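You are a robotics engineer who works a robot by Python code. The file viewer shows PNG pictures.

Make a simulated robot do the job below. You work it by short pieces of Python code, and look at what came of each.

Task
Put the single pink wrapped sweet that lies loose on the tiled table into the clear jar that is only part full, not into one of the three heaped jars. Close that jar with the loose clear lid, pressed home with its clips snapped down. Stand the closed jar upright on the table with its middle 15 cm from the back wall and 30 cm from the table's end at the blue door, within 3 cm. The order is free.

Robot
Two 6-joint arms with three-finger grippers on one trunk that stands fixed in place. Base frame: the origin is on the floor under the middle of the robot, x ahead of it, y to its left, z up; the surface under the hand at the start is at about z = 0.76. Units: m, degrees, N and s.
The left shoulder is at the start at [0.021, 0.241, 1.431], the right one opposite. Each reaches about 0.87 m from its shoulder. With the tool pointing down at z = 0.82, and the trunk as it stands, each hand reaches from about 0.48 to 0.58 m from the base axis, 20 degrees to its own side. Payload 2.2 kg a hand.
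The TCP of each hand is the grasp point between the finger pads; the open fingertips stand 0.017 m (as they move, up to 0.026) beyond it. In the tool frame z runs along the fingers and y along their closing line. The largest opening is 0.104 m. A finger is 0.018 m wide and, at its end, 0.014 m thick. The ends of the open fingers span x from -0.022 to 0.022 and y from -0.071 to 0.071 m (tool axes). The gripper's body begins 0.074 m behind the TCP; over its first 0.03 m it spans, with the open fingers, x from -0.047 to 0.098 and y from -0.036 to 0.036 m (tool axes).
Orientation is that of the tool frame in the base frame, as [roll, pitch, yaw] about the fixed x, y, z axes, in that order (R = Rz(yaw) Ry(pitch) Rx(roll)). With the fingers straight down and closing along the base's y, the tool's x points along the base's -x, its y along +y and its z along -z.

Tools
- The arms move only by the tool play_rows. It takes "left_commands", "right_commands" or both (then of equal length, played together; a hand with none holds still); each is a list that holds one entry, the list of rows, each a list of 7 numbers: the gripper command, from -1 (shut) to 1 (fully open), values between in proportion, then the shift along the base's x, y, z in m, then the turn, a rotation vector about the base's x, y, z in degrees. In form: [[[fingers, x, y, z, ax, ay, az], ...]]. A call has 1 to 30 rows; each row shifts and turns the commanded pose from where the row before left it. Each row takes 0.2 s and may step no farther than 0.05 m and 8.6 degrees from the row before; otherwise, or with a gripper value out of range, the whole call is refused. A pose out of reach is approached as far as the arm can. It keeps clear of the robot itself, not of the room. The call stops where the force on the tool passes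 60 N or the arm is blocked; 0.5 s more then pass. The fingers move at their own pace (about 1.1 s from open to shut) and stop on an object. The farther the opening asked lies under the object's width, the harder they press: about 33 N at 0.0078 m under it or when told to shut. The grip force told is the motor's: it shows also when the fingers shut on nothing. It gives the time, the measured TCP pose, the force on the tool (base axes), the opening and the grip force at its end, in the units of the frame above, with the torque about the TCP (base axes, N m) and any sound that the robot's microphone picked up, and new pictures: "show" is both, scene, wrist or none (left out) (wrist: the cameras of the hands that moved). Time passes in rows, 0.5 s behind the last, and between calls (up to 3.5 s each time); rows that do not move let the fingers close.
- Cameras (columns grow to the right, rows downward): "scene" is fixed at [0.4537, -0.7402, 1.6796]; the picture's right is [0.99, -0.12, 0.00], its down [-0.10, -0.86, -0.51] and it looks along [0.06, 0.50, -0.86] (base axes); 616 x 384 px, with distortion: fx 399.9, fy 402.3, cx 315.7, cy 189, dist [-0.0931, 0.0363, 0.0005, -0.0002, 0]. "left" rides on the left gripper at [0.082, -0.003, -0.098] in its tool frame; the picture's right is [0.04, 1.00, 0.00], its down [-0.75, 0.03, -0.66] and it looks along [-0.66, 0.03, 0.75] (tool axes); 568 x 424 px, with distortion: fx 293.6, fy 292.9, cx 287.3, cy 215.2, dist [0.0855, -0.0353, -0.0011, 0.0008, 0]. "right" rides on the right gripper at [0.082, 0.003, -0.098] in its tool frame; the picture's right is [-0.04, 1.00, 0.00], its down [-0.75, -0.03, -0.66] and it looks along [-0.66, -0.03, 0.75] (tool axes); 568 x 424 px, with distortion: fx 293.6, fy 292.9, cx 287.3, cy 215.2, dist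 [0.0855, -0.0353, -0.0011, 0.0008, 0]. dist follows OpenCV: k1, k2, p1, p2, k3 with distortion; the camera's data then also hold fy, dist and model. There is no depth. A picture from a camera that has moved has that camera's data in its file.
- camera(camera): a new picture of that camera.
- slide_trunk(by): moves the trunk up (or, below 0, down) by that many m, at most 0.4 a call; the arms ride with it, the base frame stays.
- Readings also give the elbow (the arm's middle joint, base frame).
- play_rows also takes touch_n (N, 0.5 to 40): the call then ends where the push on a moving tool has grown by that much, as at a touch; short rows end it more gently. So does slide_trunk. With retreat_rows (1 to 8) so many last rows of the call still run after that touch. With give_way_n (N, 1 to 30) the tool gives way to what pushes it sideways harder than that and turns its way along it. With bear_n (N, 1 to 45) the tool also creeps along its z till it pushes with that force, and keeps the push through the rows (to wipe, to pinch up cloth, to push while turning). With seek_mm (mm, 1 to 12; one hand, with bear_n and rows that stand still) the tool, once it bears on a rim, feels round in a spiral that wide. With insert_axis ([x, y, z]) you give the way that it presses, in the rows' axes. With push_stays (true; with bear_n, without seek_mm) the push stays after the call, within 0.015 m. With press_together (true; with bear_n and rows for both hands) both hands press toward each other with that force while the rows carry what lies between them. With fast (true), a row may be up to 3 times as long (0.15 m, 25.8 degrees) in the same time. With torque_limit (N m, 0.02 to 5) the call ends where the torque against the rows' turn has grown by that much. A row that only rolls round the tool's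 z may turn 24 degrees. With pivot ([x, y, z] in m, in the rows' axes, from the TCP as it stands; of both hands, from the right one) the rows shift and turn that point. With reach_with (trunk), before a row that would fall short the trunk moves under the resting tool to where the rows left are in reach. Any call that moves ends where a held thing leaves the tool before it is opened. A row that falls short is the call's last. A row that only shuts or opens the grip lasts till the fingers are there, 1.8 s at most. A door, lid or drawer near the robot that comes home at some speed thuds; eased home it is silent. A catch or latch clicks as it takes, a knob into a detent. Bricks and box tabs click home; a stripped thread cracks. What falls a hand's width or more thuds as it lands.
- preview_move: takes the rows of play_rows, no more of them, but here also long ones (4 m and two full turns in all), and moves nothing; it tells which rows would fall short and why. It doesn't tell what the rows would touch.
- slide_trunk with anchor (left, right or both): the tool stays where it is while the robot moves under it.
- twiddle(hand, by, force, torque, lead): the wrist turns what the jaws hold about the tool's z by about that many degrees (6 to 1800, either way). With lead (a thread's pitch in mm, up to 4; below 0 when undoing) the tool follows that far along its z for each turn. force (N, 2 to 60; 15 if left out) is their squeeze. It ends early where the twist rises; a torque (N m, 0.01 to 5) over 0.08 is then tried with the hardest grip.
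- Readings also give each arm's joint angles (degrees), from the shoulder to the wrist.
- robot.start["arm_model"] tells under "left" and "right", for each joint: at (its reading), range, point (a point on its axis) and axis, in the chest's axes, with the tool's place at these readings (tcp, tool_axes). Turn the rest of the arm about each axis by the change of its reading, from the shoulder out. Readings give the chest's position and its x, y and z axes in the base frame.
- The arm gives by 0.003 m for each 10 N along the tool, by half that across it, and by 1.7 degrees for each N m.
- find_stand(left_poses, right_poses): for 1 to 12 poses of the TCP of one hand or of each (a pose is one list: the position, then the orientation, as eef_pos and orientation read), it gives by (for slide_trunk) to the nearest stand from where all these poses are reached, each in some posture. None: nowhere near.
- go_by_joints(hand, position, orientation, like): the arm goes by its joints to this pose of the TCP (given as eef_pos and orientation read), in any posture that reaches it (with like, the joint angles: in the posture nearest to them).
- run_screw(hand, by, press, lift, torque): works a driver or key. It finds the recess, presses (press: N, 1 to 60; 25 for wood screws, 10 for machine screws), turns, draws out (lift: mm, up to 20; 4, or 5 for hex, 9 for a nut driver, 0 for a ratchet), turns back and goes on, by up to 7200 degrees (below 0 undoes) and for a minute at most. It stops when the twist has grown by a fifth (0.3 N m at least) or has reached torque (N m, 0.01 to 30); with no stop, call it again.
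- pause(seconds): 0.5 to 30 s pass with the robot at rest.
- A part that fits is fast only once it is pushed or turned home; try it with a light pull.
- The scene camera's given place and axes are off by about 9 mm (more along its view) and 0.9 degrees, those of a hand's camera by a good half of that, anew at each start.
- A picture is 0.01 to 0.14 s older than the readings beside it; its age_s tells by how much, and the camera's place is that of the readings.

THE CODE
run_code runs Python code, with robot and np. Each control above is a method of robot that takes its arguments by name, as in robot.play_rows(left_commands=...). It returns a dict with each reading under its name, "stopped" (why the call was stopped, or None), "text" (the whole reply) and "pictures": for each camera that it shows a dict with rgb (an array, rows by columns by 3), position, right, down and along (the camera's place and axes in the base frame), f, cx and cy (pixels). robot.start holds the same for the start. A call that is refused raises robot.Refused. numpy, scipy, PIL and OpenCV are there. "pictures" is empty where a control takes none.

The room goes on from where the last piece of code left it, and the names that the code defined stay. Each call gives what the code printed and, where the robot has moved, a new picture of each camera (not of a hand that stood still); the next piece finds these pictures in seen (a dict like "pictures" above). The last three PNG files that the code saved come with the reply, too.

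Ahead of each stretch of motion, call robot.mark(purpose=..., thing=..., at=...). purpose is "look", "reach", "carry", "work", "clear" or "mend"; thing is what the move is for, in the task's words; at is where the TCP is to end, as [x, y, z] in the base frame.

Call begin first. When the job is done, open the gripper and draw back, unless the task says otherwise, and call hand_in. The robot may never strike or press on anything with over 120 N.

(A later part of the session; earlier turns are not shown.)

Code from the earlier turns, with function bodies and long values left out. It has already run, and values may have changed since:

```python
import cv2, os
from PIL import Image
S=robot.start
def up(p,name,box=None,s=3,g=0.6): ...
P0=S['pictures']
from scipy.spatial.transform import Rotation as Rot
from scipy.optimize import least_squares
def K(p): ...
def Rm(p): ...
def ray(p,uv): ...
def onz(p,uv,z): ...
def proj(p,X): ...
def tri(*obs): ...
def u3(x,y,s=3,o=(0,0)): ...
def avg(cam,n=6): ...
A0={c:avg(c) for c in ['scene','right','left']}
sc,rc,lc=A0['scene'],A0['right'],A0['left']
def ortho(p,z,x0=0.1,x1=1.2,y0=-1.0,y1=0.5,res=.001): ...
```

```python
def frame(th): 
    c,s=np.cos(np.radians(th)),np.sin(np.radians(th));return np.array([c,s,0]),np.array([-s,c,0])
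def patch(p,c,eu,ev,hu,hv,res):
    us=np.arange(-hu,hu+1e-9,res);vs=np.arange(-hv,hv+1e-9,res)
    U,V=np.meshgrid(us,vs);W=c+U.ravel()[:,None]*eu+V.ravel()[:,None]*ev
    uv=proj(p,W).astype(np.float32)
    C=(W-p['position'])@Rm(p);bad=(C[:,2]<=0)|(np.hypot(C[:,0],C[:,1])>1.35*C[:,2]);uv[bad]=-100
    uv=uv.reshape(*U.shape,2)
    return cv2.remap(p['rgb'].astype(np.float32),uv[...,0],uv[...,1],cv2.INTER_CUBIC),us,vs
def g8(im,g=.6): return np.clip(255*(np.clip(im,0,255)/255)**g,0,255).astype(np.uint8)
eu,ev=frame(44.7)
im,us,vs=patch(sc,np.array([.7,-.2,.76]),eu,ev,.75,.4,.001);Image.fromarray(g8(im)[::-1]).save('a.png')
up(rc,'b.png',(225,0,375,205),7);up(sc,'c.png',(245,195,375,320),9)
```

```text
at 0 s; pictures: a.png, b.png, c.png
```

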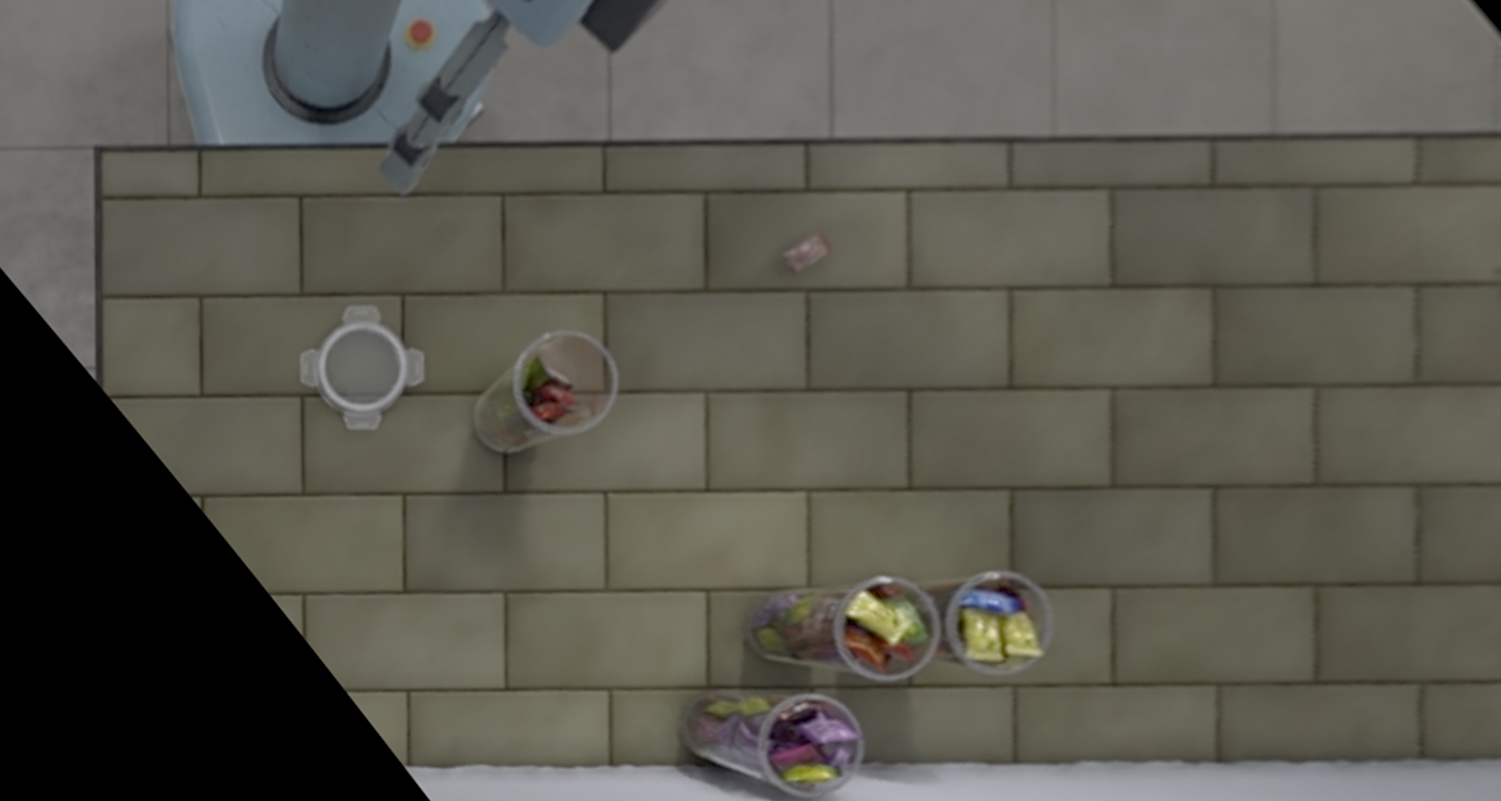

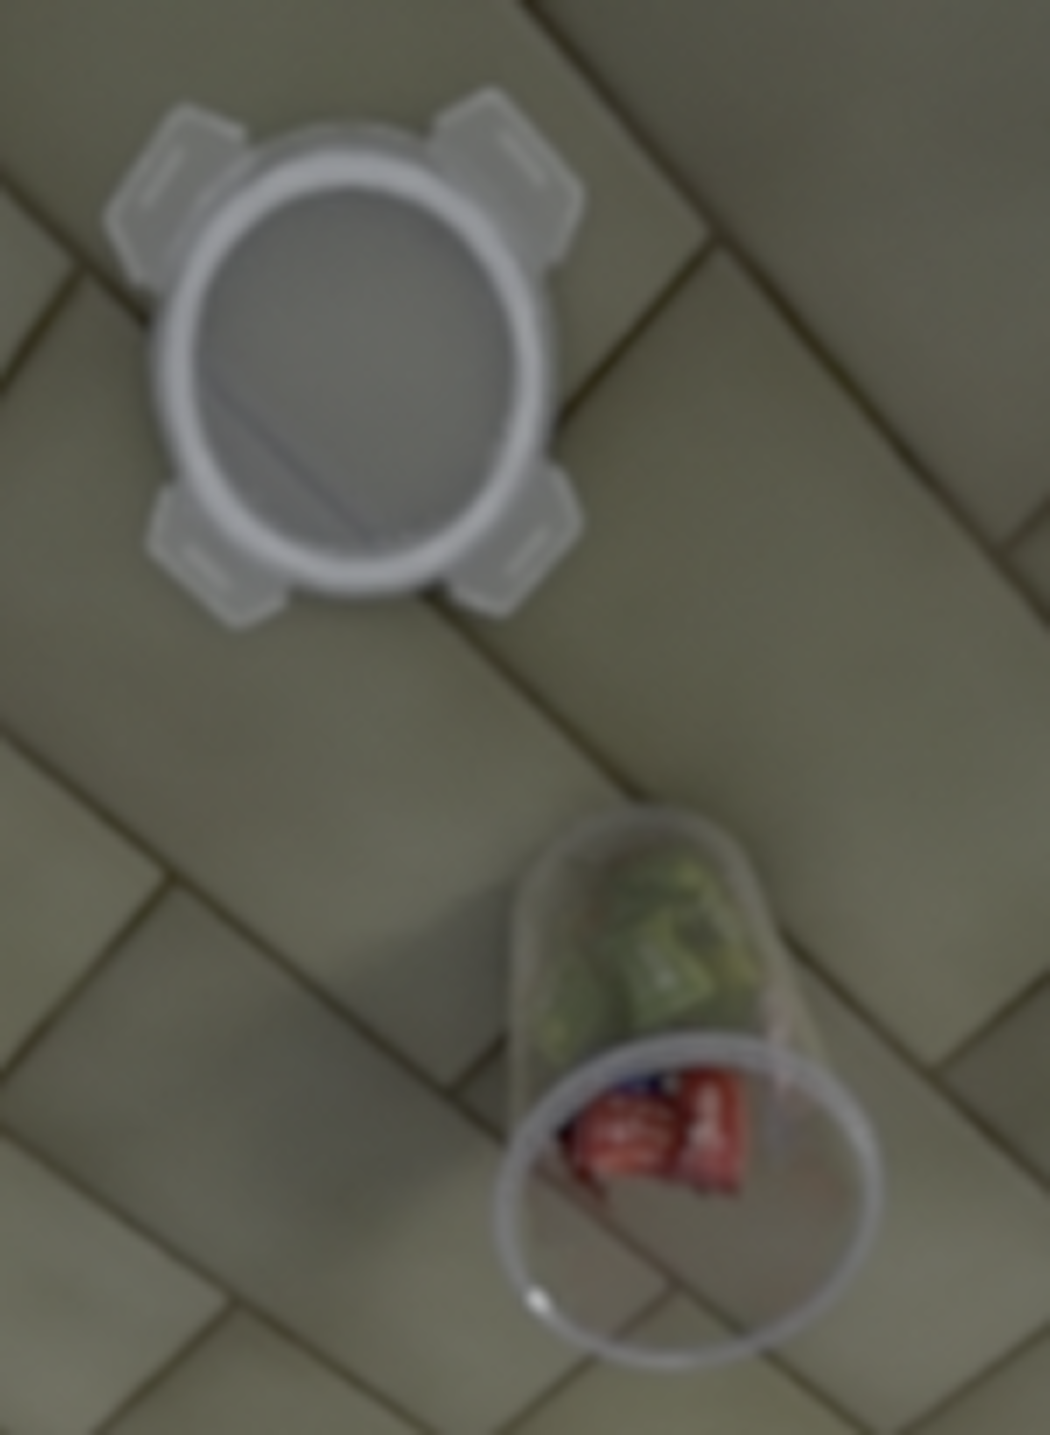

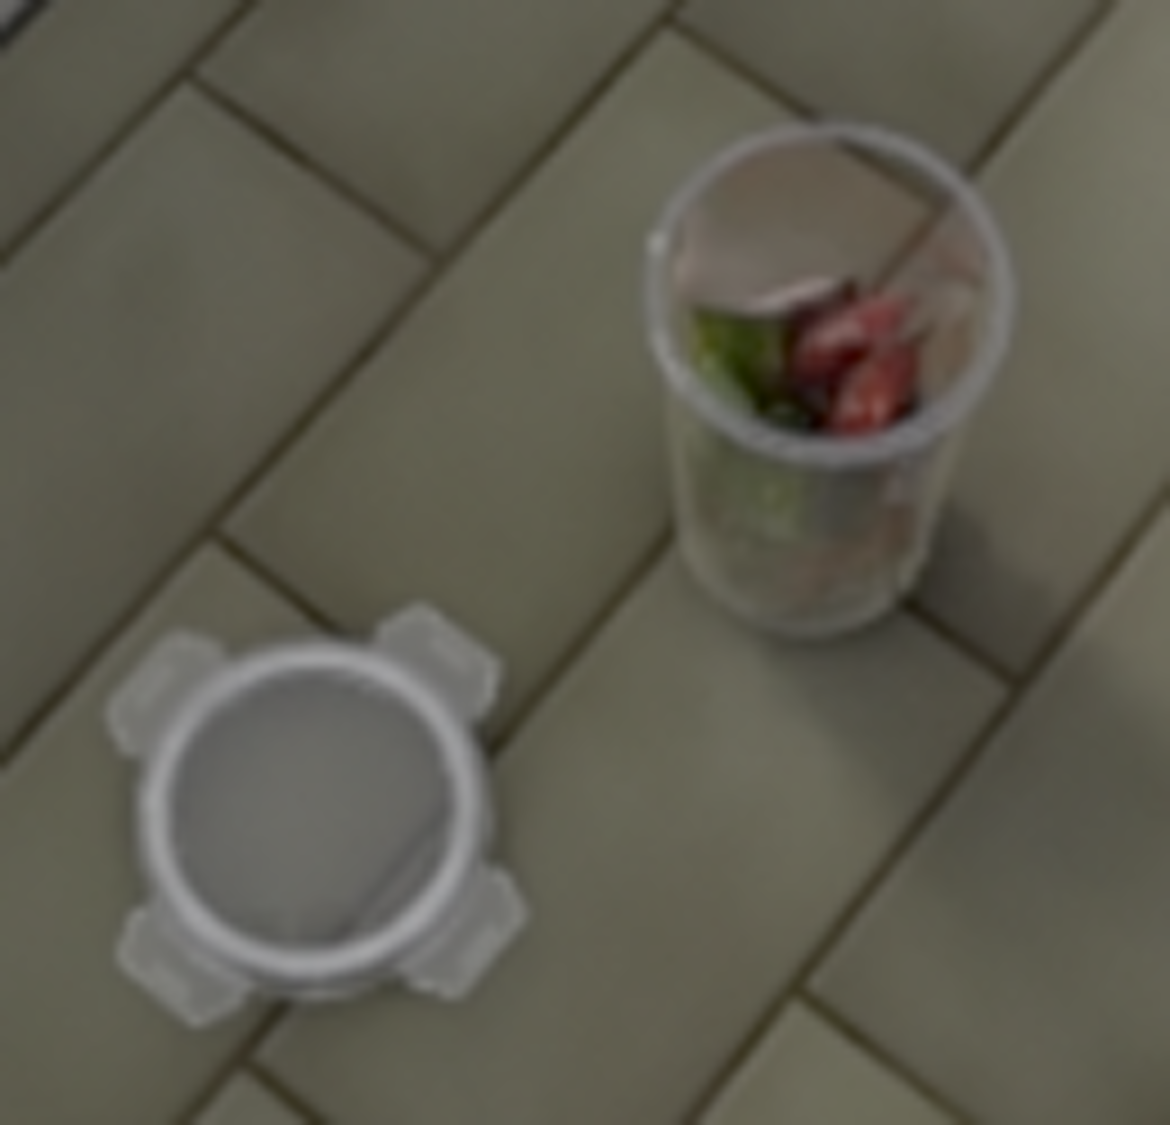

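```python
from scipy.ndimage import map_coordinates, gaussian_filter1d
O=np.array([.7,-.2,.76])-.044*eu+.009*ev
G=np.array([O[0],O[1],.76,45.2,.101,.099])   # x,y,z,theta,pu,pv
CAL={c:np.zeros(6) for c in ['scene','left','right']}
def fix(p,cam,c=None):
    c=CAL[cam] if c is None else c
    q=dict(p);R=Rm(p);q['position']=np.array(p['position'])+R@c[:3]
    R=R@Rot.from_rotvec(c[3:]).as_matrix();q['right'],q['down'],q['along']=R.T;return q
def samp(p,W):
    uv=proj(p,W.reshape(-1,3)).reshape(-1,2)
    return np.stack([map_coordinates(p['rgb'][...,k].astype(float),[uv[:,1],uv[:,0]],order=1,cval=np.nan) for k in range(3)],-1).reshape(*W.shape[:-1],3)
def detect(p,G,w=.02):
    eu,ev=frame(G[3]);O=G[:3];L=[]
    for j in range(-4,3):
        for i in range(-5,11):
            if j>=-3:
                for t in (.3,.7): L.append((O+(i-1+t)*G[4]*eu+j*G[5]*ev,ev,eu,1,j))
            if (i+j)%2 and j<2:
                for t in ((.35,.65) if j>-4 else (.65,)): L.append((O+i*G[4]*eu+(j+t)*G[5]*ev,eu,ev,0,i))
    out=[];s=np.arange(-w-.008,w+.0081,.0004);t=np.linspace(-.008,.008,9);R=Rm(p)
    for c,n,a,ax,k in L:
        C=(c-p['position'])@R
        if C[2]<.03 or np.hypot(C[0],C[1])>1.2*C[2]: continue
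        uv=proj(p,[c,c+.001*n,c+.001*a]);da=uv[2]-uv[0];dn=uv[1]-uv[0]
        sc_=abs(da[0]*dn[1]-da[1]*dn[0])/np.linalg.norm(da)
        if sc_<.2: continue
        V=samp(p,c+s[:,None,None]*n+t[None,:,None]*a)
        if np.isnan(V).any(): continue
        v=V.mean(1)
        if not ((v[:,2]<.9*v[:,1])&(v[:,0]>.88*v[:,1])&(v[:,0]<1.25*v[:,1])).all(): continue
        g=gaussian_filter1d(v.mean(1),2.5);m=g.argmin()
        if m<19 or m>len(s)-20: continue
        l,r=g[m-18],g[m+18]
        if g[m]>.82*min(l,r): continue
        d=1-g[m-18:m+19]/np.linspace(l,r,37);d=np.clip(d-.4*d.max(),0,None)
        s0=(d*s[m-18:m+19]).sum()/d.sum()
        out.append([*proj(p,c+s0*n),ax,k,sc_])
    return np.array(out)
VIEWS=[]
def bundle(verbose=True,zprior=(.76,.01)):
    global G
    cams=['scene','left','right']
    def res(x,per=False):
        g=x[:6];eu,ev=frame(g[3]);r=[]
        for n,(cam,p,D) in enumerate(VIEWS):
            k=cams.index(cam);q=fix(p,cam,x[6+6*k:12+6*k]+x[24+6*n:30+6*n])
            W=onz(q,D[:,:2],g[2])-g[:3]
            e=np.where(D[:,2]==0,W@eu-D[:,3]*g[4],W@ev-D[:,3]*g[5])*1000*D[:,4]
            r.append(e)
        if per: return r
        r=[np.sign(e)*np.sqrt(np.log1p((e/.3)**2)) for e in r]
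        for k in range(3):
            f=1 if k==0 else .55
            r.append(x[6+6*k:12+6*k]/(f*np.array([.005,.005,.008,.009,.009,.009])))
        for n in range(len(VIEWS)): r.append(x[24+6*n:30+6*n]/np.array([.0004]*3+[.001]*3))
        r.append([(g[2]-zprior[0])/zprior[1]])
        return np.concatenate(r)
    x0=np.r_[G,*[CAL[c] for c in cams],np.zeros(6*len(VIEWS))]
    s=least_squares(res,x0,x_scale=np.r_[.01,.01,.01,1,.001,.001,[.01]*(len(x0)-6)])
    G=s.x[:6]
    for k,c in enumerate(cams): CAL[c]=s.x[6+6*k:12+6*k]
    if verbose:
        sd=np.sqrt(np.diag(np.linalg.inv(s.jac.T@s.jac)))
        print('G',G,'sd',sd[:6]);print(CAL);print('sd right',sd[18:24]);print([(len(e),round(float(np.median(abs(e))),2)) for e in res(s.x,True)])
    return s.x[24:].reshape(-1,6)
CAL['left'][:3]=Rm(lc).T@np.array([.008,.018,0])
for w in (.018,.008,.004):
    VIEWS=[(c,A0[c],detect(fix(A0[c],c),G,w)) for c in A0];bundle()
```

```text
G [ 0.6546 -0.229   0.7663 45.2427  0.0994  0.0977] sd [0.0026 0.0021 0.0034 0.1633 0.0005 0.0005]
{'scene': array([-0.0063, -0.0038,  0.0091, -0.0064,  0.0016, -0.0024]), 'left': array([ 0.0001,  0.0019,  0.0027, -0.0037,  0.0087,  0.0017]), 'right': array([-0.002 , -0.0006,  0.0006,  0.0008,  0.0035,  0.0027])}
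sd right [0.0023 0.002  0.0028 0.0017 0.0022 0.0024]
[(210, 0.11), (98, 0.15), (58, 0.11)]
G [ 0.6545 -0.2291  0.7663 45.2415  0.0994  0.0976] sd [0.0026 0.0021 0.0034 0.1631 0.0005 0.0005]
{'scene': array([-0.0065, -0.0039,  0.0092, -0.0064,  0.0016, -0.0024]), 'left': array([ 0.0001,  0.0018,  0.0027, -0.0038,  0.0085,  0.0016]), 'right': array([-0.002 , -0.0004,  0.0007,  0.0012,  0.0035,  0.0027])}
sd right [0.0023 0.002  0.0028 0.0016 0.0022 0.0024]
[(211, 0.1), (106, 0.14), (58, 0.1)]
G [ 0.6545 -0.229   0.7663 45.2323  0.0994  0.0976] sd [0.0026 0.0021 0.0034 0.1628 0.0005 0.0005]
{'scene': array([-0.0067, -0.0041,  0.0092, -0.0066,  0.0018, -0.0023]), 'left': array([ 0.0001,  0.0017,  0.0028, -0.004 ,  0.0086,  0.0017]), 'right': array([-0.0021, -0.0004,  0.0007,  0.0014,  0.0037,  0.003 ])}
sd right [0.0023 0.002  0.0028 0.0016 0.0022 0.0024]
[(215, 0.11), (107, 0.14), (61, 0.1)]
at 0 s; pictures: none, as the robot has not moved
```

```python
sc,rc,lc=[fix(A0[c],c) for c in ['scene','right','left']]
ex,ey=np.array([1.,0,0]),np.array([0,1.,0])
def ob(x,y): return u3(x,y,7,(225,0))
def oc(x,y): return u3(x,y,9,(245,195))
# clip corners
prs=[((186,103),(118,955)),((104,218),(197,1026)),((494,87),(107,710)),((584,200),(178,632)),((582,522),(422,604)),((500,617),(502,670)),((238,630),(455,997)),((148,543),(526,912))]
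for b,c in prs: print(tri((rc,ob(*b)),(sc,oc(*c))))
def ridge(p,c,r,w=.006,n=72,sg=1):
    out=[]
    for a in np.linspace(0,2*np.pi,n,endpoint=False):
        d=np.array([np.cos(a),np.sin(a),0]);s=np.arange(-w,w,.0002)
        v=samp(p,c+(r+s)[:,None]*d)[:,2]
        if np.isnan(v).any(): continue
        v=gaussian_filter1d(v,3);m=v.argmax()
        if 2<m<len(s)-3: out.append(proj(p,c+(r+s[m])*d))
    return np.array(out)
def fitcirc(obs,c,r,z=None):
    def res(x):
        zz=x[2] if z is None else z
        return np.concatenate([np.linalg.norm(onz(p,uv,zz)[:,:2]-x[:2],axis=1)-x[3] for p,uv in obs])*1000
    s=least_squares(res,np.r_[c,r],loss='cauchy',f_scale=.5,x_scale=.01);return s.x,np.median(abs(s.fun))
for n,c,r in [('rim',[.54,-.383,.9],.042),('lid',[.40,-.453,.777],.041)]:
    c=np.array(c)
    for it in range(3):
        x,e=fitcirc([(p,ridge(p,c,r,.009)) for p in (sc,rc)],c,r);c,r=x[:3],x[3]
    print(n,x,e)
eu,ev=frame(G[3]);ZT=G[2]
for n,p,uv in [('corner',sc,(400,940)),('end',sc,(606,1150)),('w1',sc,(1308,1148)),('w2',sc,(1840,190)),('corner',rc,(80,337)),('end',rc,(196,0)),('w',rc,(800,770))]:
    X=onz(p,u3(*uv),ZT);print(n,X,X@eu,X@ev)
ims=[g8(patch(p,np.array([.63,-.065,ZT+.005]),ex,ey,.05,.05,.0002)[0])[::-1] for p in (sc,rc,lc)]
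Image.fromarray(np.hstack(ims)).save('a.png')
ims=[g8(patch(p,np.array([.40,-.453,ZT+.012]),ex,ey,.075,.075,.0002)[0])[::-1] for p in (sc,rc)]
Image.fromarray(np.hstack(ims)).save('b.png')
up(rc,'c.png',(0,0,160,200),6,.5)
```

```text
(array([ 0.3467, -0.4856,  0.7733]), [array([0., 0.]), array([-0.,  0.])])
(array([ 0.3656, -0.5056,  0.7745]), [array([-0., -0.]), array([ 0., -0.])])
(array([ 0.3467, -0.4212,  0.7719]), [array([0., 0.]), array([-0.,  0.])])
(array([ 0.3666, -0.4025,  0.7735]), [array([-0.1, -0.1]), array([ 0.1, -0.1])])
(array([ 0.4303, -0.4019,  0.7723]), [array([0.1, 0.2]), array([-0.1,  0.1])])
(array([ 0.4499, -0.4221,  0.7734]), [array([-0.1, -0.1]), array([ 0.1, -0.1])])
(array([ 0.4397, -0.4953,  0.7742]), [array([-6.2, -6.4]), array([ 3.9, -4.9])])
(array([ 0.4387, -0.4967,  0.7835]), [array([5.3, 7.3]), array([-4.5,  4.1])])
rim [ 0.5338 -0.3856  0.9099  0.0411] 0.21820341558648204
lid [ 0.3979 -0.4539  0.7769  0.0396] 0.15943291715056832
corner [ 0.0611 -0.4833  0.7663] -0.3000598342891376 -0.3837161668883133
end [ 0.2204 -0.6447  0.7663] -0.30250250413025687 -0.6104962233541071
w1 [ 0.7075 -0.6995  0.7663] 0.0016084799181747978 -0.9949060036126377
w2 [1.578  0.1702 0.7663] 1.232064146214801 -1.0004560019924282
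corner [ 0.481  -0.9025  0.7663] -0.302058423435334 -0.9770850601340006
end [ 0.3236 -0.7487  0.7663] -0.3036251211594388 -0.7570135021436584
w [ 0.8919 -0.5121  0.7663] 0.26450459494479667 -0.9938540580431025
at 0 s; pictures: a.png, b.png, c.png
```

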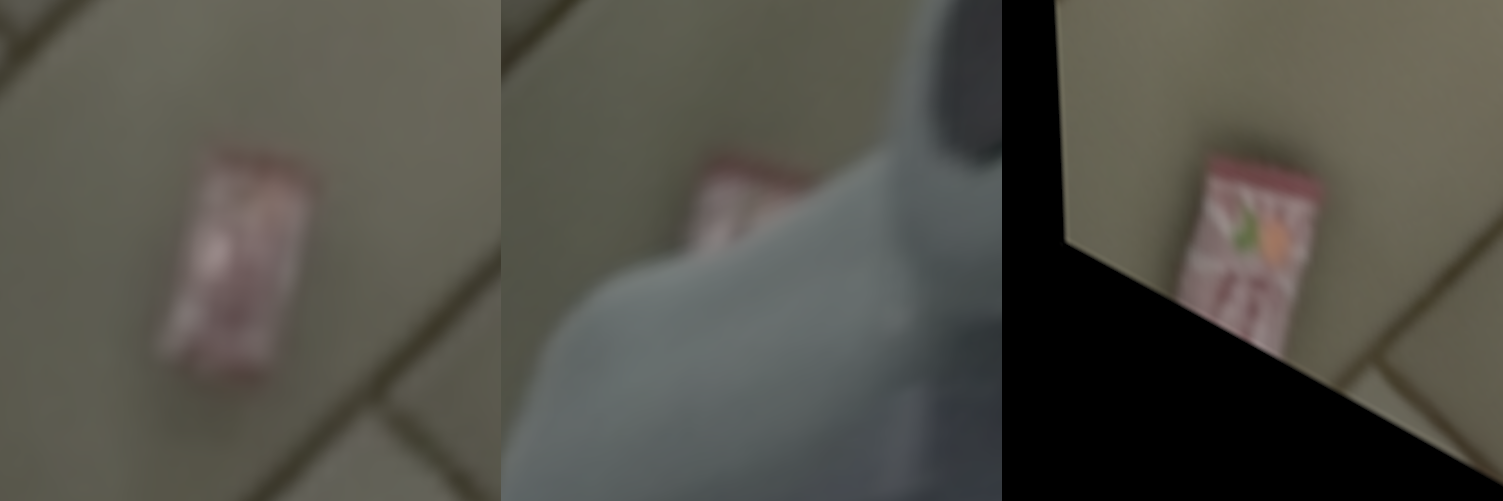

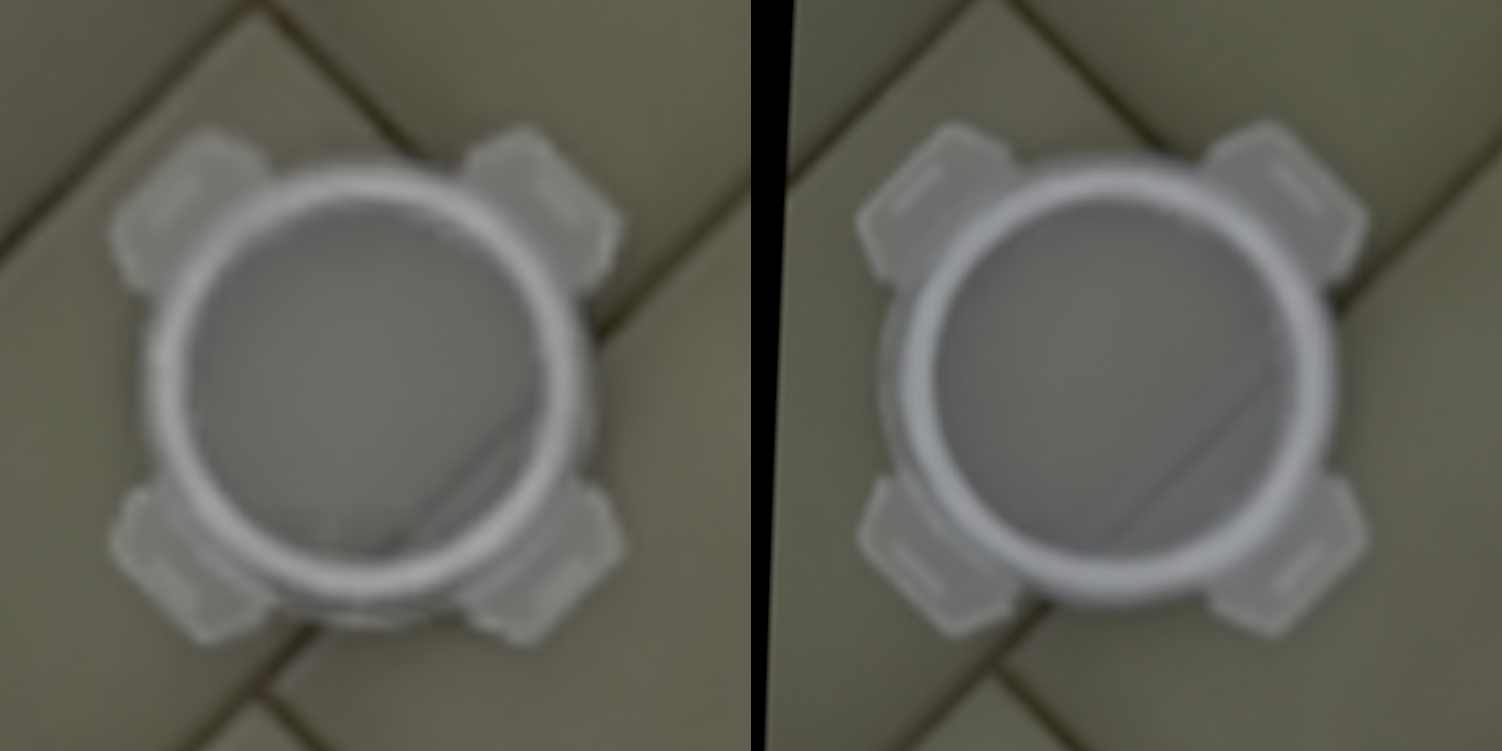

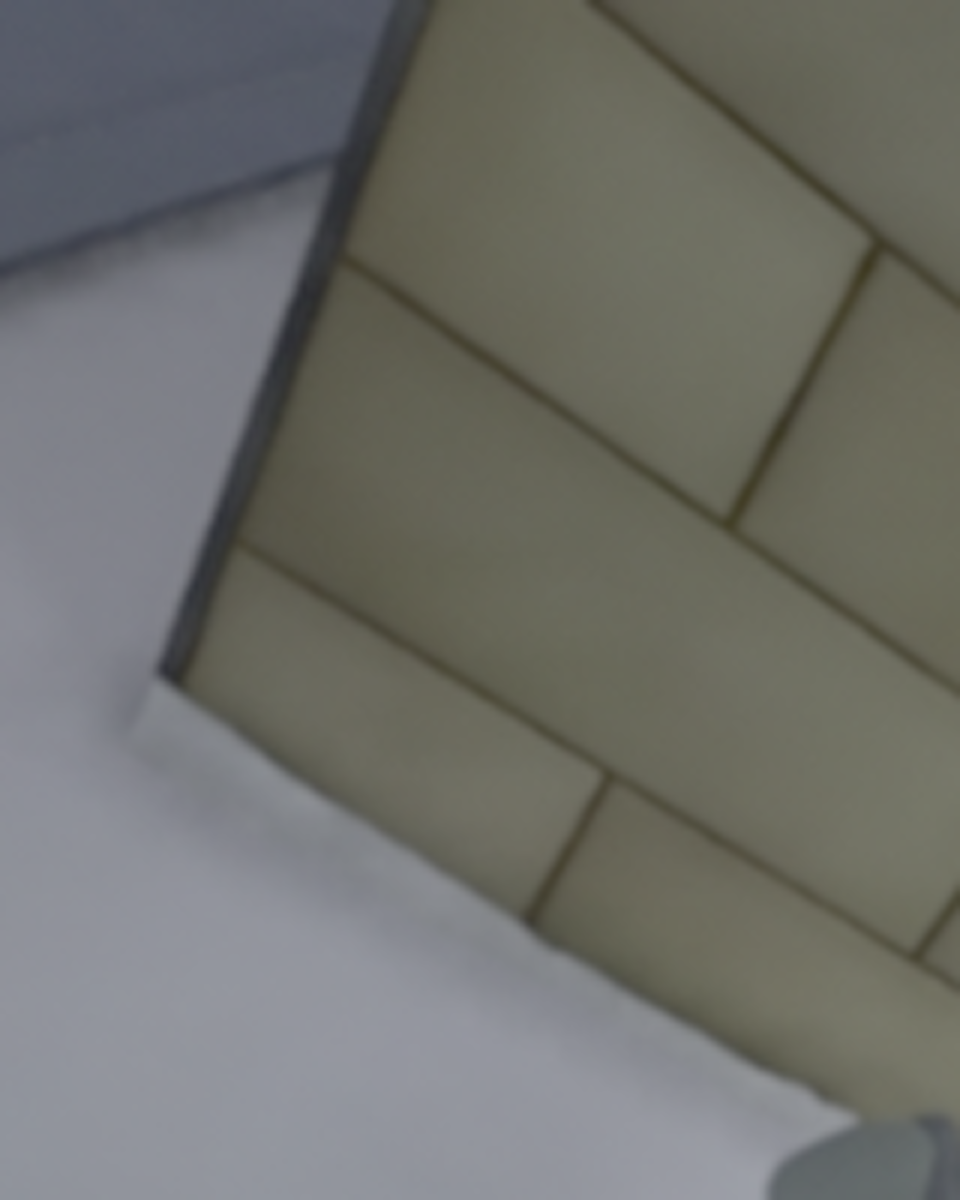

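```python
def Rdown(a): return Rot.from_euler('xyz',[180,0,180+a],degrees=True)
def pose(p,R): return [float(v) for v in [*p,*R.as_euler('xyz',degrees=True)]]
T=dict(sweet=pose([.628,-.068,.792],Rdown(77)),over=pose([.534,-.386,.97],Rdown(45)),lid=pose([.398,-.454,.787],Rdown(0)),jar=pose([.534,-.386,.90],Rdown(45)),jar2=pose([.534,-.386,.90],Rdown(-45)),tgt=pose([.600,-.598,.905],Rdown(-45)),tgt2=pose([.590,-.592,.905],Rdown(-45)))
for k,v in T.items(): print(k,robot.find_stand(right_poses=[v])['text'])
print(robot.find_stand(right_poses=list(T.values())[:5])['text'])
print(robot.find_stand(right_poses=list(T.values()))['text'])
print('left',robot.find_stand(left_poses=[T['sweet']])['text'],robot.find_stand(left_poses=[T['over']])['text'])
```

```text
sweet by: -0.3
over by: -0.1
lid by: -0.2
jar by: -0.1
jar2 by: -0.1
tgt by: None
tgt2 by: None
by: None
by: None
left by: None by: None
at 0 s; pictures: scene
```

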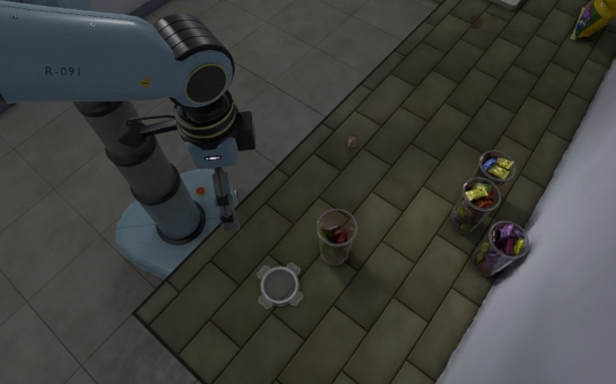

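```python
AM=S['arm_model']['right'];AT=np.array(AM['at']);RG=np.array(AM['range']);PT=np.array(AM['point']);AX=np.array(AM['axis'])
CH0=np.array(S['chest position']);CR=np.array(S['chest axes']).T
JI=[0,1,3,4,5,6]
def fk(q,dz=0,pts=False):
    R=np.eye(3);t=np.zeros(3);P=[]
    for i in JI:
        P.append(R@PT[i]+t)
        Ri=cv2.Rodrigues(AX[i]/np.linalg.norm(AX[i])*np.radians(q[i]-AT[i]))[0]
        t=t+R@(PT[i]-Ri@PT[i]);R=R@Ri
    c=CH0+[0,0,dz]
    p=CR@(R@AM['tcp']+t)+c;Rt=CR@R@np.array(AM['tool_axes']).T
    return (p,Rt,np.array(P)@CR.T+c) if pts else (p,Rt)
def ik(p,R,dz,q0):
    Rt=R.as_matrix()
    def f(x):
        q=np.zeros(7);q[JI]=x;a,b=fk(q,dz);return np.r_[(a-p)*1000,cv2.Rodrigues(b@Rt.T)[0].ravel()*200]
    s=least_squares(f,np.clip(np.array(q0,float)[JI],RG[JI,0]+.01,RG[JI,1]-.01),bounds=(RG[JI,0],RG[JI,1]),max_nfev=40)
    q=np.zeros(7);q[JI]=s.x;return q,np.linalg.norm(s.fun)
rng=np.random.default_rng(0)
def iks(p,R,dz,n=10):
    out=[]
    for k in range(n):
        q,e=ik(np.array(p),R,dz,AT if k==0 else rng.uniform(RG[:,0],RG[:,1]))
        if e<1 and not any(np.abs(q-o).max()<3 for o in out): out.append(q)
    return [list(np.round(o).astype(int).tolist()) for o in out]
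print(fk(AT))
for k,v in list(T.items())[:5]:
    for dz in (-.1,-.2,-.25,-.3,-.35,-.4):
        print(k,dz,iks(v[:3],Rot.from_euler('xyz',v[3:],degrees=True),dz,8))
```

```text
(array([ 0.3611, -0.4341,  1.2044]), array([[-1.    ,  0.0001, -0.0001],
       [ 0.0001,  1.    , -0.0001],
       [ 0.0001, -0.0001, -1.    ]]))
sweet -0.1 []
sweet -0.2 []
sweet -0.25 [[61, -16, 0, 27, -8, -88, -63]]
sweet -0.3 [[60, -16, 0, 38, -8, -98, -64]]
sweet -0.35 []
sweet -0.4 [[65, -17, 0, 45, -8, -111, -64]]
over -0.1 [[35, 19, 0, 77, -163, 113, 131]]
over -0.2 []
over -0.25 []
over -0.3 []
over -0.35 []
over -0.4 []
lid -0.1 [[7, 30, 0, 80, 29, -88, -5]]
lid -0.2 [[7, 38, 0, 95, 38, -100, 3]]
lid -0.25 [[-60, 138, 0, 100, 122, -23, 18], [8, 42, 0, 100, 44, -106, 7]]
lid -0.3 [[-50, 134, 0, 104, 117, -32, 20], [11, 46, 0, 104, 49, -111, 11], [11, 46, 0, 105, -131, 111, -169]]
lid -0.35 [[-40, 130, 0, 107, 116, -40, 21]]
lid -0.4 [[-31, 128, 0, 109, 116, -49, 20]]
jar -0.1 [[32, 17, 0, 70, 15, -103, -51]]
jar -0.2 []
jar -0.25 []
jar -0.3 []
jar -0.35 []
jar -0.4 []
jar2 -0.1 [[32, 17, 0, 70, 15, -103, 39]]
jar2 -0.2 []
jar2 -0.25 []
jar2 -0.3 []
jar2 -0.35 []
jar2 -0.4 []
at 0 s; pictures: none, as the robot has not moved
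```

```python
SEEDS=[AT,[40,15,0,70,15,-100,0],[-20,140,0,70,130,-40,20],[20,90,0,80,90,-70,20],[60,-15,0,35,-8,-95,-60]]
def iks(p,R,dz):
    out=[]
    for s in SEEDS:
        q,e=ik(np.array(p),R,dz,s)
        if e<40 and not any(np.abs(q-o).max()<3 for o,_ in out): out.append((q,e))
    return [(np.round(o).astype(int).tolist(),round(float(e))) for o,e in out]
for k,v in list(T.items())[:4]:
    for dz in (-.05,-.1,-.15,-.2,-.25,-.3,-.35,-.45):
        print(k,dz,iks(v[:3],Rot.from_euler('xyz',v[3:],degrees=True),dz))
def tilt(R,az,t):  # fingers lean toward azimuth az by t deg
    a=np.radians(az);return Rot.from_rotvec(np.radians(t)*np.array([np.sin(a),-np.cos(a),0]))*R
for dz in (-.1,-.15,-.2):
    for t in (5,10,15,20,30):
        print('sweet',dz,t,iks([.628,-.068,.79],tilt(Rdown(-13),-13,t),dz))
for dz in (-.1,-.15,-.2,-.3):
    for t in (10,20,30,45,60,75,90):
        print('jar',dz,t,iks([.534,-.386,.87],tilt(Rdown(-20),-20,t),dz),'tgt',iks([.6,-.598,.87],tilt(Rdown(-32),-32,t),dz))
```

```text
sweet -0.05 []
sweet -0.1 [([56, -14, 0, 11, -9, -60, -62], 36)]
sweet -0.15 [([60, -15, 0, 11, -8, -67, -62], 20)]
sweet -0.2 [([64, -15, 0, 11, -7, -74, -62], 6)]
sweet -0.25 [([61, -16, 0, 27, -8, -88, -63], 0)]
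sweet -0.3 [([60, -16, 0, 38, -8, -98, -64], 0)]
sweet -0.35 [([61, -17, 0, 43, -8, -105, -64], 0)]
sweet -0.45 [([70, -17, 0, 44, -6, -115, -64], 2)]
over -0.05 [([33, 18, 0, 72, 16, -106, -51], 0)]
over -0.1 [([35, 19, 0, 77, 17, -113, -49], 0)]
over -0.15 [([37, 21, 0, 82, 21, -115, -48], 19)]
over -0.2 []
over -0.25 []
over -0.3 []
over -0.35 []
over -0.45 []
lid -0.05 [([9, 26, 0, 69, 26, -80, -9], 0)]
lid -0.1 [([7, 30, 0, 80, 29, -88, -5], 0)]
lid -0.15 [([6, 34, 0, 88, 33, -94, -1], 0)]
lid -0.2 [([7, 38, 0, 95, 38, -100, 3], 0), ([-66, 139, 0, 99, 121, -17, 19], 16)]
lid -0.25 [([-60, 138, 0, 100, 122, -23, 18], 0), ([8, 42, 0, 100, 44, -106, 7], 0)]
lid -0.3 [([-50, 134, 0, 104, 117, -32, 20], 0), ([11, 46, 0, 104, 49, -111, 11], 0)]
lid -0.35 [([-40, 130, 0, 107, 116, -40, 21], 0), ([15, 50, 0, 108, 56, -115, 15], 2)]
lid -0.45 [([-23, 128, 0, 109, 119, -56, 18], 0), ([21, 63, 0, 112, 73, -115, 23], 19)]
jar -0.05 [([32, 16, 0, 62, 14, -94, -53], 0)]
jar -0.1 [([32, 17, 0, 70, 15, -103, -51], 0)]
jar -0.15 [([34, 19, 0, 75, 16, -110, -50], 0)]
jar -0.2 [([36, 20, 0, 80, 19, -115, -49], 9)]
jar -0.25 [([37, 23, 0, 85, 25, -115, -46], 34)]
jar -0.3 []
jar -0.35 []
jar -0.45 []
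sweet -0.1 5 [([55, -15, 0, 11, -12, -57, 30], 27)]
sweet -0.1 10 [([54, -15, 0, 11, -16, -54, 32], 18)]
sweet -0.1 15 [([53, -16, 0, 11, -20, -51, 35], 9)]
sweet -0.1 20 [([52, -17, 0, 11, -25, -48, 39], 1)]
sweet -0.1 30 [([38, -19, 0, 34, -34, -48, 38], 0)]
sweet -0.15 5 [([59, -15, 0, 11, -11, -64, 30], 10)]
sweet -0.15 10 [([59, -16, 0, 11, -14, -62, 32], 0)]
sweet -0.15 15 [([47, -17, 0, 32, -20, -67, 30], 0)]
sweet -0.15 20 [([41, -18, 0, 41, -24, -66, 30], 0)]
sweet -0.15 30 [([33, -20, 0, 51, -32, -59, 31], 0)]
sweet -0.2 5 [([56, -16, 0, 25, -11, -78, 28], 0)]
sweet -0.2 10 [([49, -17, 0, 38, -16, -79, 27], 0)]
sweet -0.2 15 [([44, -19, 0, 47, -20, -78, 26], 0)]
sweet -0.2 20 [([39, -20, 0, 53, -24, -75, 26], 0)]
sweet -0.2 30 [([32, -22, 0, 61, -31, -67, 26], 0)]
jar -0.1 10 [([25, 17, 0, 76, 13, -92, 16], 0)] tgt [([59, 29, 0, 11, 15, -59, 2], 21)]
jar -0.1 20 [([18, 17, 0, 84, 10, -83, 18], 0)] tgt [([54, 29, 0, 17, 16, -55, 4], 0)]
jar -0.1 30 [([12, 17, 0, 90, 7, -74, 20], 0)] tgt [([37, 30, 0, 42, 17, -55, 12], 0)]
jar -0.1 45 [([4, 15, 0, 94, -2, -56, 25], 0)] tgt [([26, 30, 0, 54, 11, -42, 23], 0)]
jar -0.1 60 [([-1, 13, 0, 93, -17, -37, 36], 0)] tgt [([20, 28, 0, 56, -8, -25, 41], 0)]
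jar -0.1 75 [([-3, 11, 0, 86, -55, -21, 69], 0)] tgt [([19, 26, 0, 49, -75, -14, 104], 0)]
jar -0.1 90 [([-1, 9, 0, 74, -124, -24, 136], 0), ([-1, 9, 0, 74, 56, 24, -44], 0)] tgt [([28, 22, 0, 25, -142, -34, 168], 0), ([28, 22, 0, 25, 38, 34, -12], 0)]
jar -0.15 10 [([26, 19, 0, 83, 15, -99, 17], 0)] tgt [([64, 30, 0, 11, 13, -66, 2], 8)]
jar -0.15 20 [([20, 19, 0, 91, 12, -91, 19], 0)] tgt [([47, 31, 0, 38, 18, -69, 8], 0)]
jar -0.15 30 [([14, 19, 0, 97, 8, -82, 21], 0)] tgt [([36, 33, 0, 53, 19, -64, 15], 0)]
jar -0.15 45 [([5, 17, 0, 102, 0, -65, 25], 0)] tgt [([25, 33, 0, 64, 13, -50, 24], 0)]
jar -0.15 60 [([-1, 15, 0, 102, -13, -46, 33], 0)] tgt [([18, 32, 0, 67, -2, -34, 38], 0)]
jar -0.15 75 [([-4, 13, 0, 96, -39, -27, 54], 0)] tgt [([15, 29, 0, 63, -42, -20, 74], 0)]
jar -0.15 90 [([-4, 10, 0, 86, -101, -21, 113], 0)] tgt [([18, 25, 0, 50, -114, -24, 142], 0)]
jar -0.2 10 [([29, 20, 0, 87, 16, -107, 18], 0)] tgt [([64, 31, 0, 19, 13, -76, 3], 0)]
jar -0.2 20 [([23, 20, 0, 96, 14, -99, 20], 0)] tgt [([46, 33, 0, 48, 19, -78, 10], 0)]
jar -0.2 30 [([17, 21, 0, 102, 10, -90, 22], 0)] tgt [([-66, 141, 0, 74, 108, -9, 60], 38), ([36, 35, 0, 61, 20, -72, 16], 0)]
jar -0.2 45 [([-63, 147, 0, 110, -7, -39, 168], 40), ([8, 20, 0, 108, 2, -73, 25], 0)] tgt [([-66, 139, 0, 81, 20, -16, 146], 37), ([25, 36, 0, 72, 15, -58, 25], 0)]
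jar -0.2 60 [([0, 18, 0, 109, -9, -54, 31], 0)] tgt [([17, 35, 0, 76, 2, -42, 37], 0)]
jar -0.2 75 [([-4, 15, 0, 105, -29, -34, 45], 0)] tgt [([13, 32, 0, 73, -26, -27, 61], 0)]
jar -0.2 90 [([-6, 12, 0, 97, -76, -21, 88], 0)] tgt [([14, 29, 0, 64, -86, -22, 115], 0)]
jar -0.3 10 [([35, 24, 0, 95, 23, -115, 21], 19)] tgt [([-66, 145, 0, 51, 163, -47, 8], 17), ([64, 33, 0, 37, 14, -94, 5], 0)]
jar -0.3 20 [([-44, 147, 0, 105, 105, -14, 62], 33), ([32, 23, 0, 102, 17, -114, 21], 0)] tgt [([-65, 144, 0, 56, 157, -36, 13], 0), ([51, 36, 0, 56, 19, -92, 11], 0)]
jar -0.3 30 [([-44, 147, 0, 111, 48, -17, 118], 27), ([26, 23, 0, 109, 14, -105, 23], 0)] tgt [([-59, 142, 0, 69, 134, -21, 33], 0), ([42, 38, 0, 69, 21, -85, 16], 0)]
jar -0.3 45 [([-47, 147, 0, 118, 13, -35, 150], 22), ([16, 24, 0, 116, 7, -90, 25], 0)] tgt [([-57, 139, 0, 81, 47, -16, 117], 0), ([30, 41, 0, 81, 19, -71, 25], 0)]
jar -0.3 60 [([-53, 147, 0, 121, -1, -56, 161], 23), ([7, 23, 0, 120, -3, -71, 29], 0)] tgt [([-60, 138, 0, 87, 9, -34, 153], 0), ([20, 42, 0, 87, 9, -56, 35], 0), ([-61, 133, 0, 85, 164, 31, -10], 34)]
jar -0.3 75 [([0, 20, 0, 119, -17, -51, 36], 0), ([-64, 147, 0, 119, 164, 78, -13], 36)] tgt [([-66, 139, 0, 89, -2, -53, 165], 5), ([14, 40, 0, 88, -10, -40, 50], 0), ([-66, 134, 0, 88, 164, 52, -9], 26)]
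jar -0.3 90 [([-4, 17, 0, 113, -42, -32, 55], 0)] tgt [([11, 36, 0, 83, -45, -28, 79], 0)]
at 0 s; pictures: none, as the robot has not moved
```

```python
SW=np.array([.628,-.068])
q1,e=ik(np.r_[SW,1.115],Rdown(77),0,SEEDS[4]);print(q1,e)
for t in np.linspace(0,1,11):
    p,R,P=fk(AT+(q1-AT)*t,0,True);print(round(t,1),p,R[:,2],'v',round(p@ev,3),'elbow',P[2])
```

```text
[  60.1611  -16.7356    0.       40.4962   -8.4448 -101.4267  -64.1001] 5.104687272258635e-13
0.0 [ 0.3611 -0.4341  1.2044] [-0.0001 -0.0001 -1.    ] v -0.562 elbow [ 0.1082 -0.5422  1.5767]
0.1 [ 0.4075 -0.497   1.2173] [ 0.1982 -0.0187 -0.98  ] v -0.639 elbow [ 0.0705 -0.5729  1.5143]
0.2 [ 0.4374 -0.556   1.2141] [ 0.3341 -0.0533 -0.941 ] v -0.702 elbow [ 0.0519 -0.5851  1.4405]
0.3 [ 0.4586 -0.5984  1.1894] [ 0.4036 -0.0834 -0.9112] v -0.747 elbow [ 0.0553 -0.5781  1.3641]
0.4 [ 0.4807 -0.6126  1.1461] [ 0.4162 -0.0889 -0.9049] v -0.773 elbow [ 0.0798 -0.5523  1.2943]
0.5 [ 0.5102 -0.5903  1.0945] [ 0.3859 -0.0595 -0.9206] v -0.778 elbow [ 0.1216 -0.5092  1.2392]
0.6 [ 0.548  -0.5298  1.0493] [ 0.3241 -0.0009 -0.946 ] v -0.762 elbow [ 0.174  -0.4512  1.2051]
0.7 [ 0.5884 -0.4356  1.0243] [ 0.2389  0.0643 -0.9689] v -0.725 elbow [ 0.2286 -0.3815  1.1952]
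0.8 [ 0.6214 -0.3184  1.0275] [ 0.1409  0.1039 -0.9846] v -0.665 elbow [ 0.2764 -0.304   1.2094]
0.9 [ 0.6369 -0.1915  1.0598] [ 0.0507  0.0876 -0.9949] v -0.587 elbow [ 0.3092 -0.2231  1.2444]
1.0 [ 0.628 -0.068  1.115] [-0. -0. -1.] v -0.494 elbow [ 0.3205 -0.1431  1.2938]
at 0 s; pictures: none, as the robot has not moved
```

```python
robot.mark(purpose='reach',thing='pink wrapped sweet',at=[.628,-.068,.793])
try:
    r=robot.go_by_joints(hand='right',position=[.628,-.068,1.115],orientation=pose([],Rdown(77)),like=[float(v) for v in q1]);print(r['text'])
except robot.Refused as e: print('refused',e)
```

```text
clock: 5.4
left_eef_pos: [0.6148, 0.2421, 1.0744]
left_orientation: [-180.0, -0.1, -179.8]
left_ft_force: [0.3, 0.0, 0.5]
left_ft_torque: [-0.02, 0.01, 0.0]
left_grip_width: 0.1042
left_gripper_force: 0.1
left_joint angles: [49.6, 0.0, 0.0, 56.5, -0.1, -105.9, -0.1]
left_elbow: [0.3012, 0.2408, 1.2304]
right_eef_pos: [0.628, -0.0675, 1.1146]
right_orientation: [179.8, 0.2, -103.3]
right_ft_force: [-0.6, 1.0, 0.6]
right_ft_torque: [0.07, -0.02, 0.02]
right_grip_width: 0.104
right_gripper_force: 0.1
right_joint angles: [60.2, -16.6, 0.0, 40.9, -8.1, -101.9, -64.0]
right_elbow: [0.3218, -0.1423, 1.293]
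trunk travel left (down, up): [-0.623, 0.119]
chest position: [0.0016, -0.0007, 1.4314]
chest axes: [[1.0, 0.0, -0.0035], [0.0, 1.0, -0.0001], [0.0035, 0.0001, 1.0]]
at 5 s; pictures: scene, right
```

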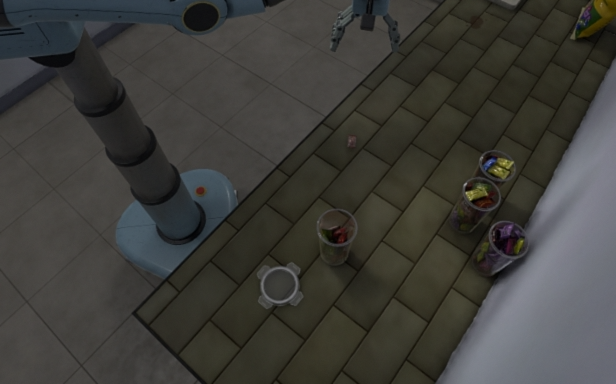

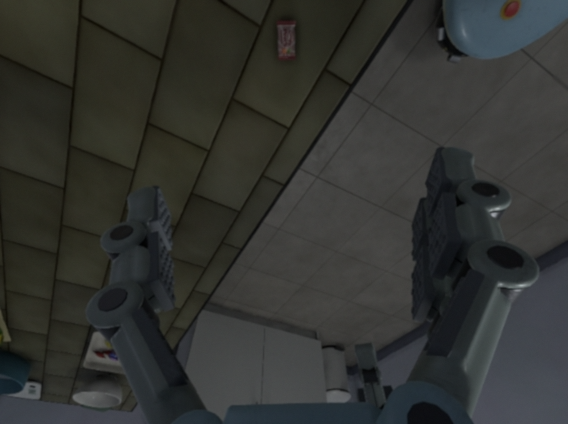

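```python
def addview(p,cam='right',**k):
    VIEWS.append((cam,p,detect(fix(p,cam),G,.01)));return bundle(**k)
A1=avg('right');addview(A1)
r=robot.slide_trunk(by=-.25);print(r['text'])
A2=avg('right');addview(A2)
ims=[g8(patch(fix(p,'right'),np.array([.628,-.068,G[2]+.005]),ex,ey,.05,.05,.0002)[0])[::-1] for p in (A1,A2)]
Image.fromarray(np.hstack(ims)).save('a.png');up(A2,'b.png',s=2)
```

```text
G [ 0.6532 -0.2272  0.7662 45.203   0.0995  0.0978] sd [0.0017 0.0014 0.0031 0.1563 0.0004 0.0004]
{'scene': array([-0.0084, -0.0054,  0.0088, -0.0064,  0.0018, -0.0018]), 'left': array([ 0.0024,  0.0011,  0.0017, -0.004 ,  0.0086,  0.0021]), 'right': array([-0.001 , -0.0014, -0.0009,  0.0017,  0.0046,  0.004 ])}
sd right [0.0016 0.0017 0.002  0.0012 0.002  0.0022]
[(215, 0.11), (107, 0.12), (61, 0.1), (64, 0.14)]
clock: 9.1
left_eef_pos: [0.6143, 0.243, 0.8256]
left_orientation: [-180.0, 0.0, -179.9]
left_ft_force: [0.4, -0.2, 0.7]
left_ft_torque: [0.01, 0.02, 0.04]
left_grip_width: 0.1042
left_gripper_force: 0.0
left_joint angles: [49.8, 0.0, 0.0, 63.5, 0.0, -109.3, -0.1]
left_elbow: [0.3069, 0.24, 0.9598]
right_eef_pos: [0.6276, -0.0682, 0.8664]
right_orientation: [179.7, 0.1, -103.1]
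right_ft_force: [-0.3, -0.3, -0.5]
right_ft_torque: [0.01, 0.01, -0.02]
right_grip_width: 0.104
right_gripper_force: 0.2
right_joint angles: [58.9, -17.7, 0.0, 50.7, -10.2, -106.7, -65.2]
right_elbow: [0.3236, -0.1344, 1.0189]
trunk travel left (down, up): [-0.373, 0.369]
chest position: [0.0199, 0.0013, 1.1805]
chest axes: [[0.9975, 0.0, -0.0702], [0.0, 1.0, -0.0001], [0.0702, 0.0001, 0.9975]]
G [ 0.6563 -0.2283  0.7614 45.1553  0.1005  0.0987] sd [0.001  0.0012 0.0024 0.155  0.0002 0.0002]
{'scene': array([-0.0069, -0.0026,  0.0025, -0.0065,  0.0022, -0.001 ]), 'left': array([ 0.0055,  0.0021,  0.0039, -0.0043,  0.0084,  0.0026]), 'right': array([-0.0042, -0.0015, -0.0015,  0.0014,  0.0056,  0.0052])}
sd right [0.0009 0.0017 0.0019 0.0009 0.0019 0.0021]
[(215, 0.11), (107, 0.13), (61, 0.1), (64, 0.13), (37, 0.14)]
at 9 s; pictures: scene, right, left, a.png, b.png
```

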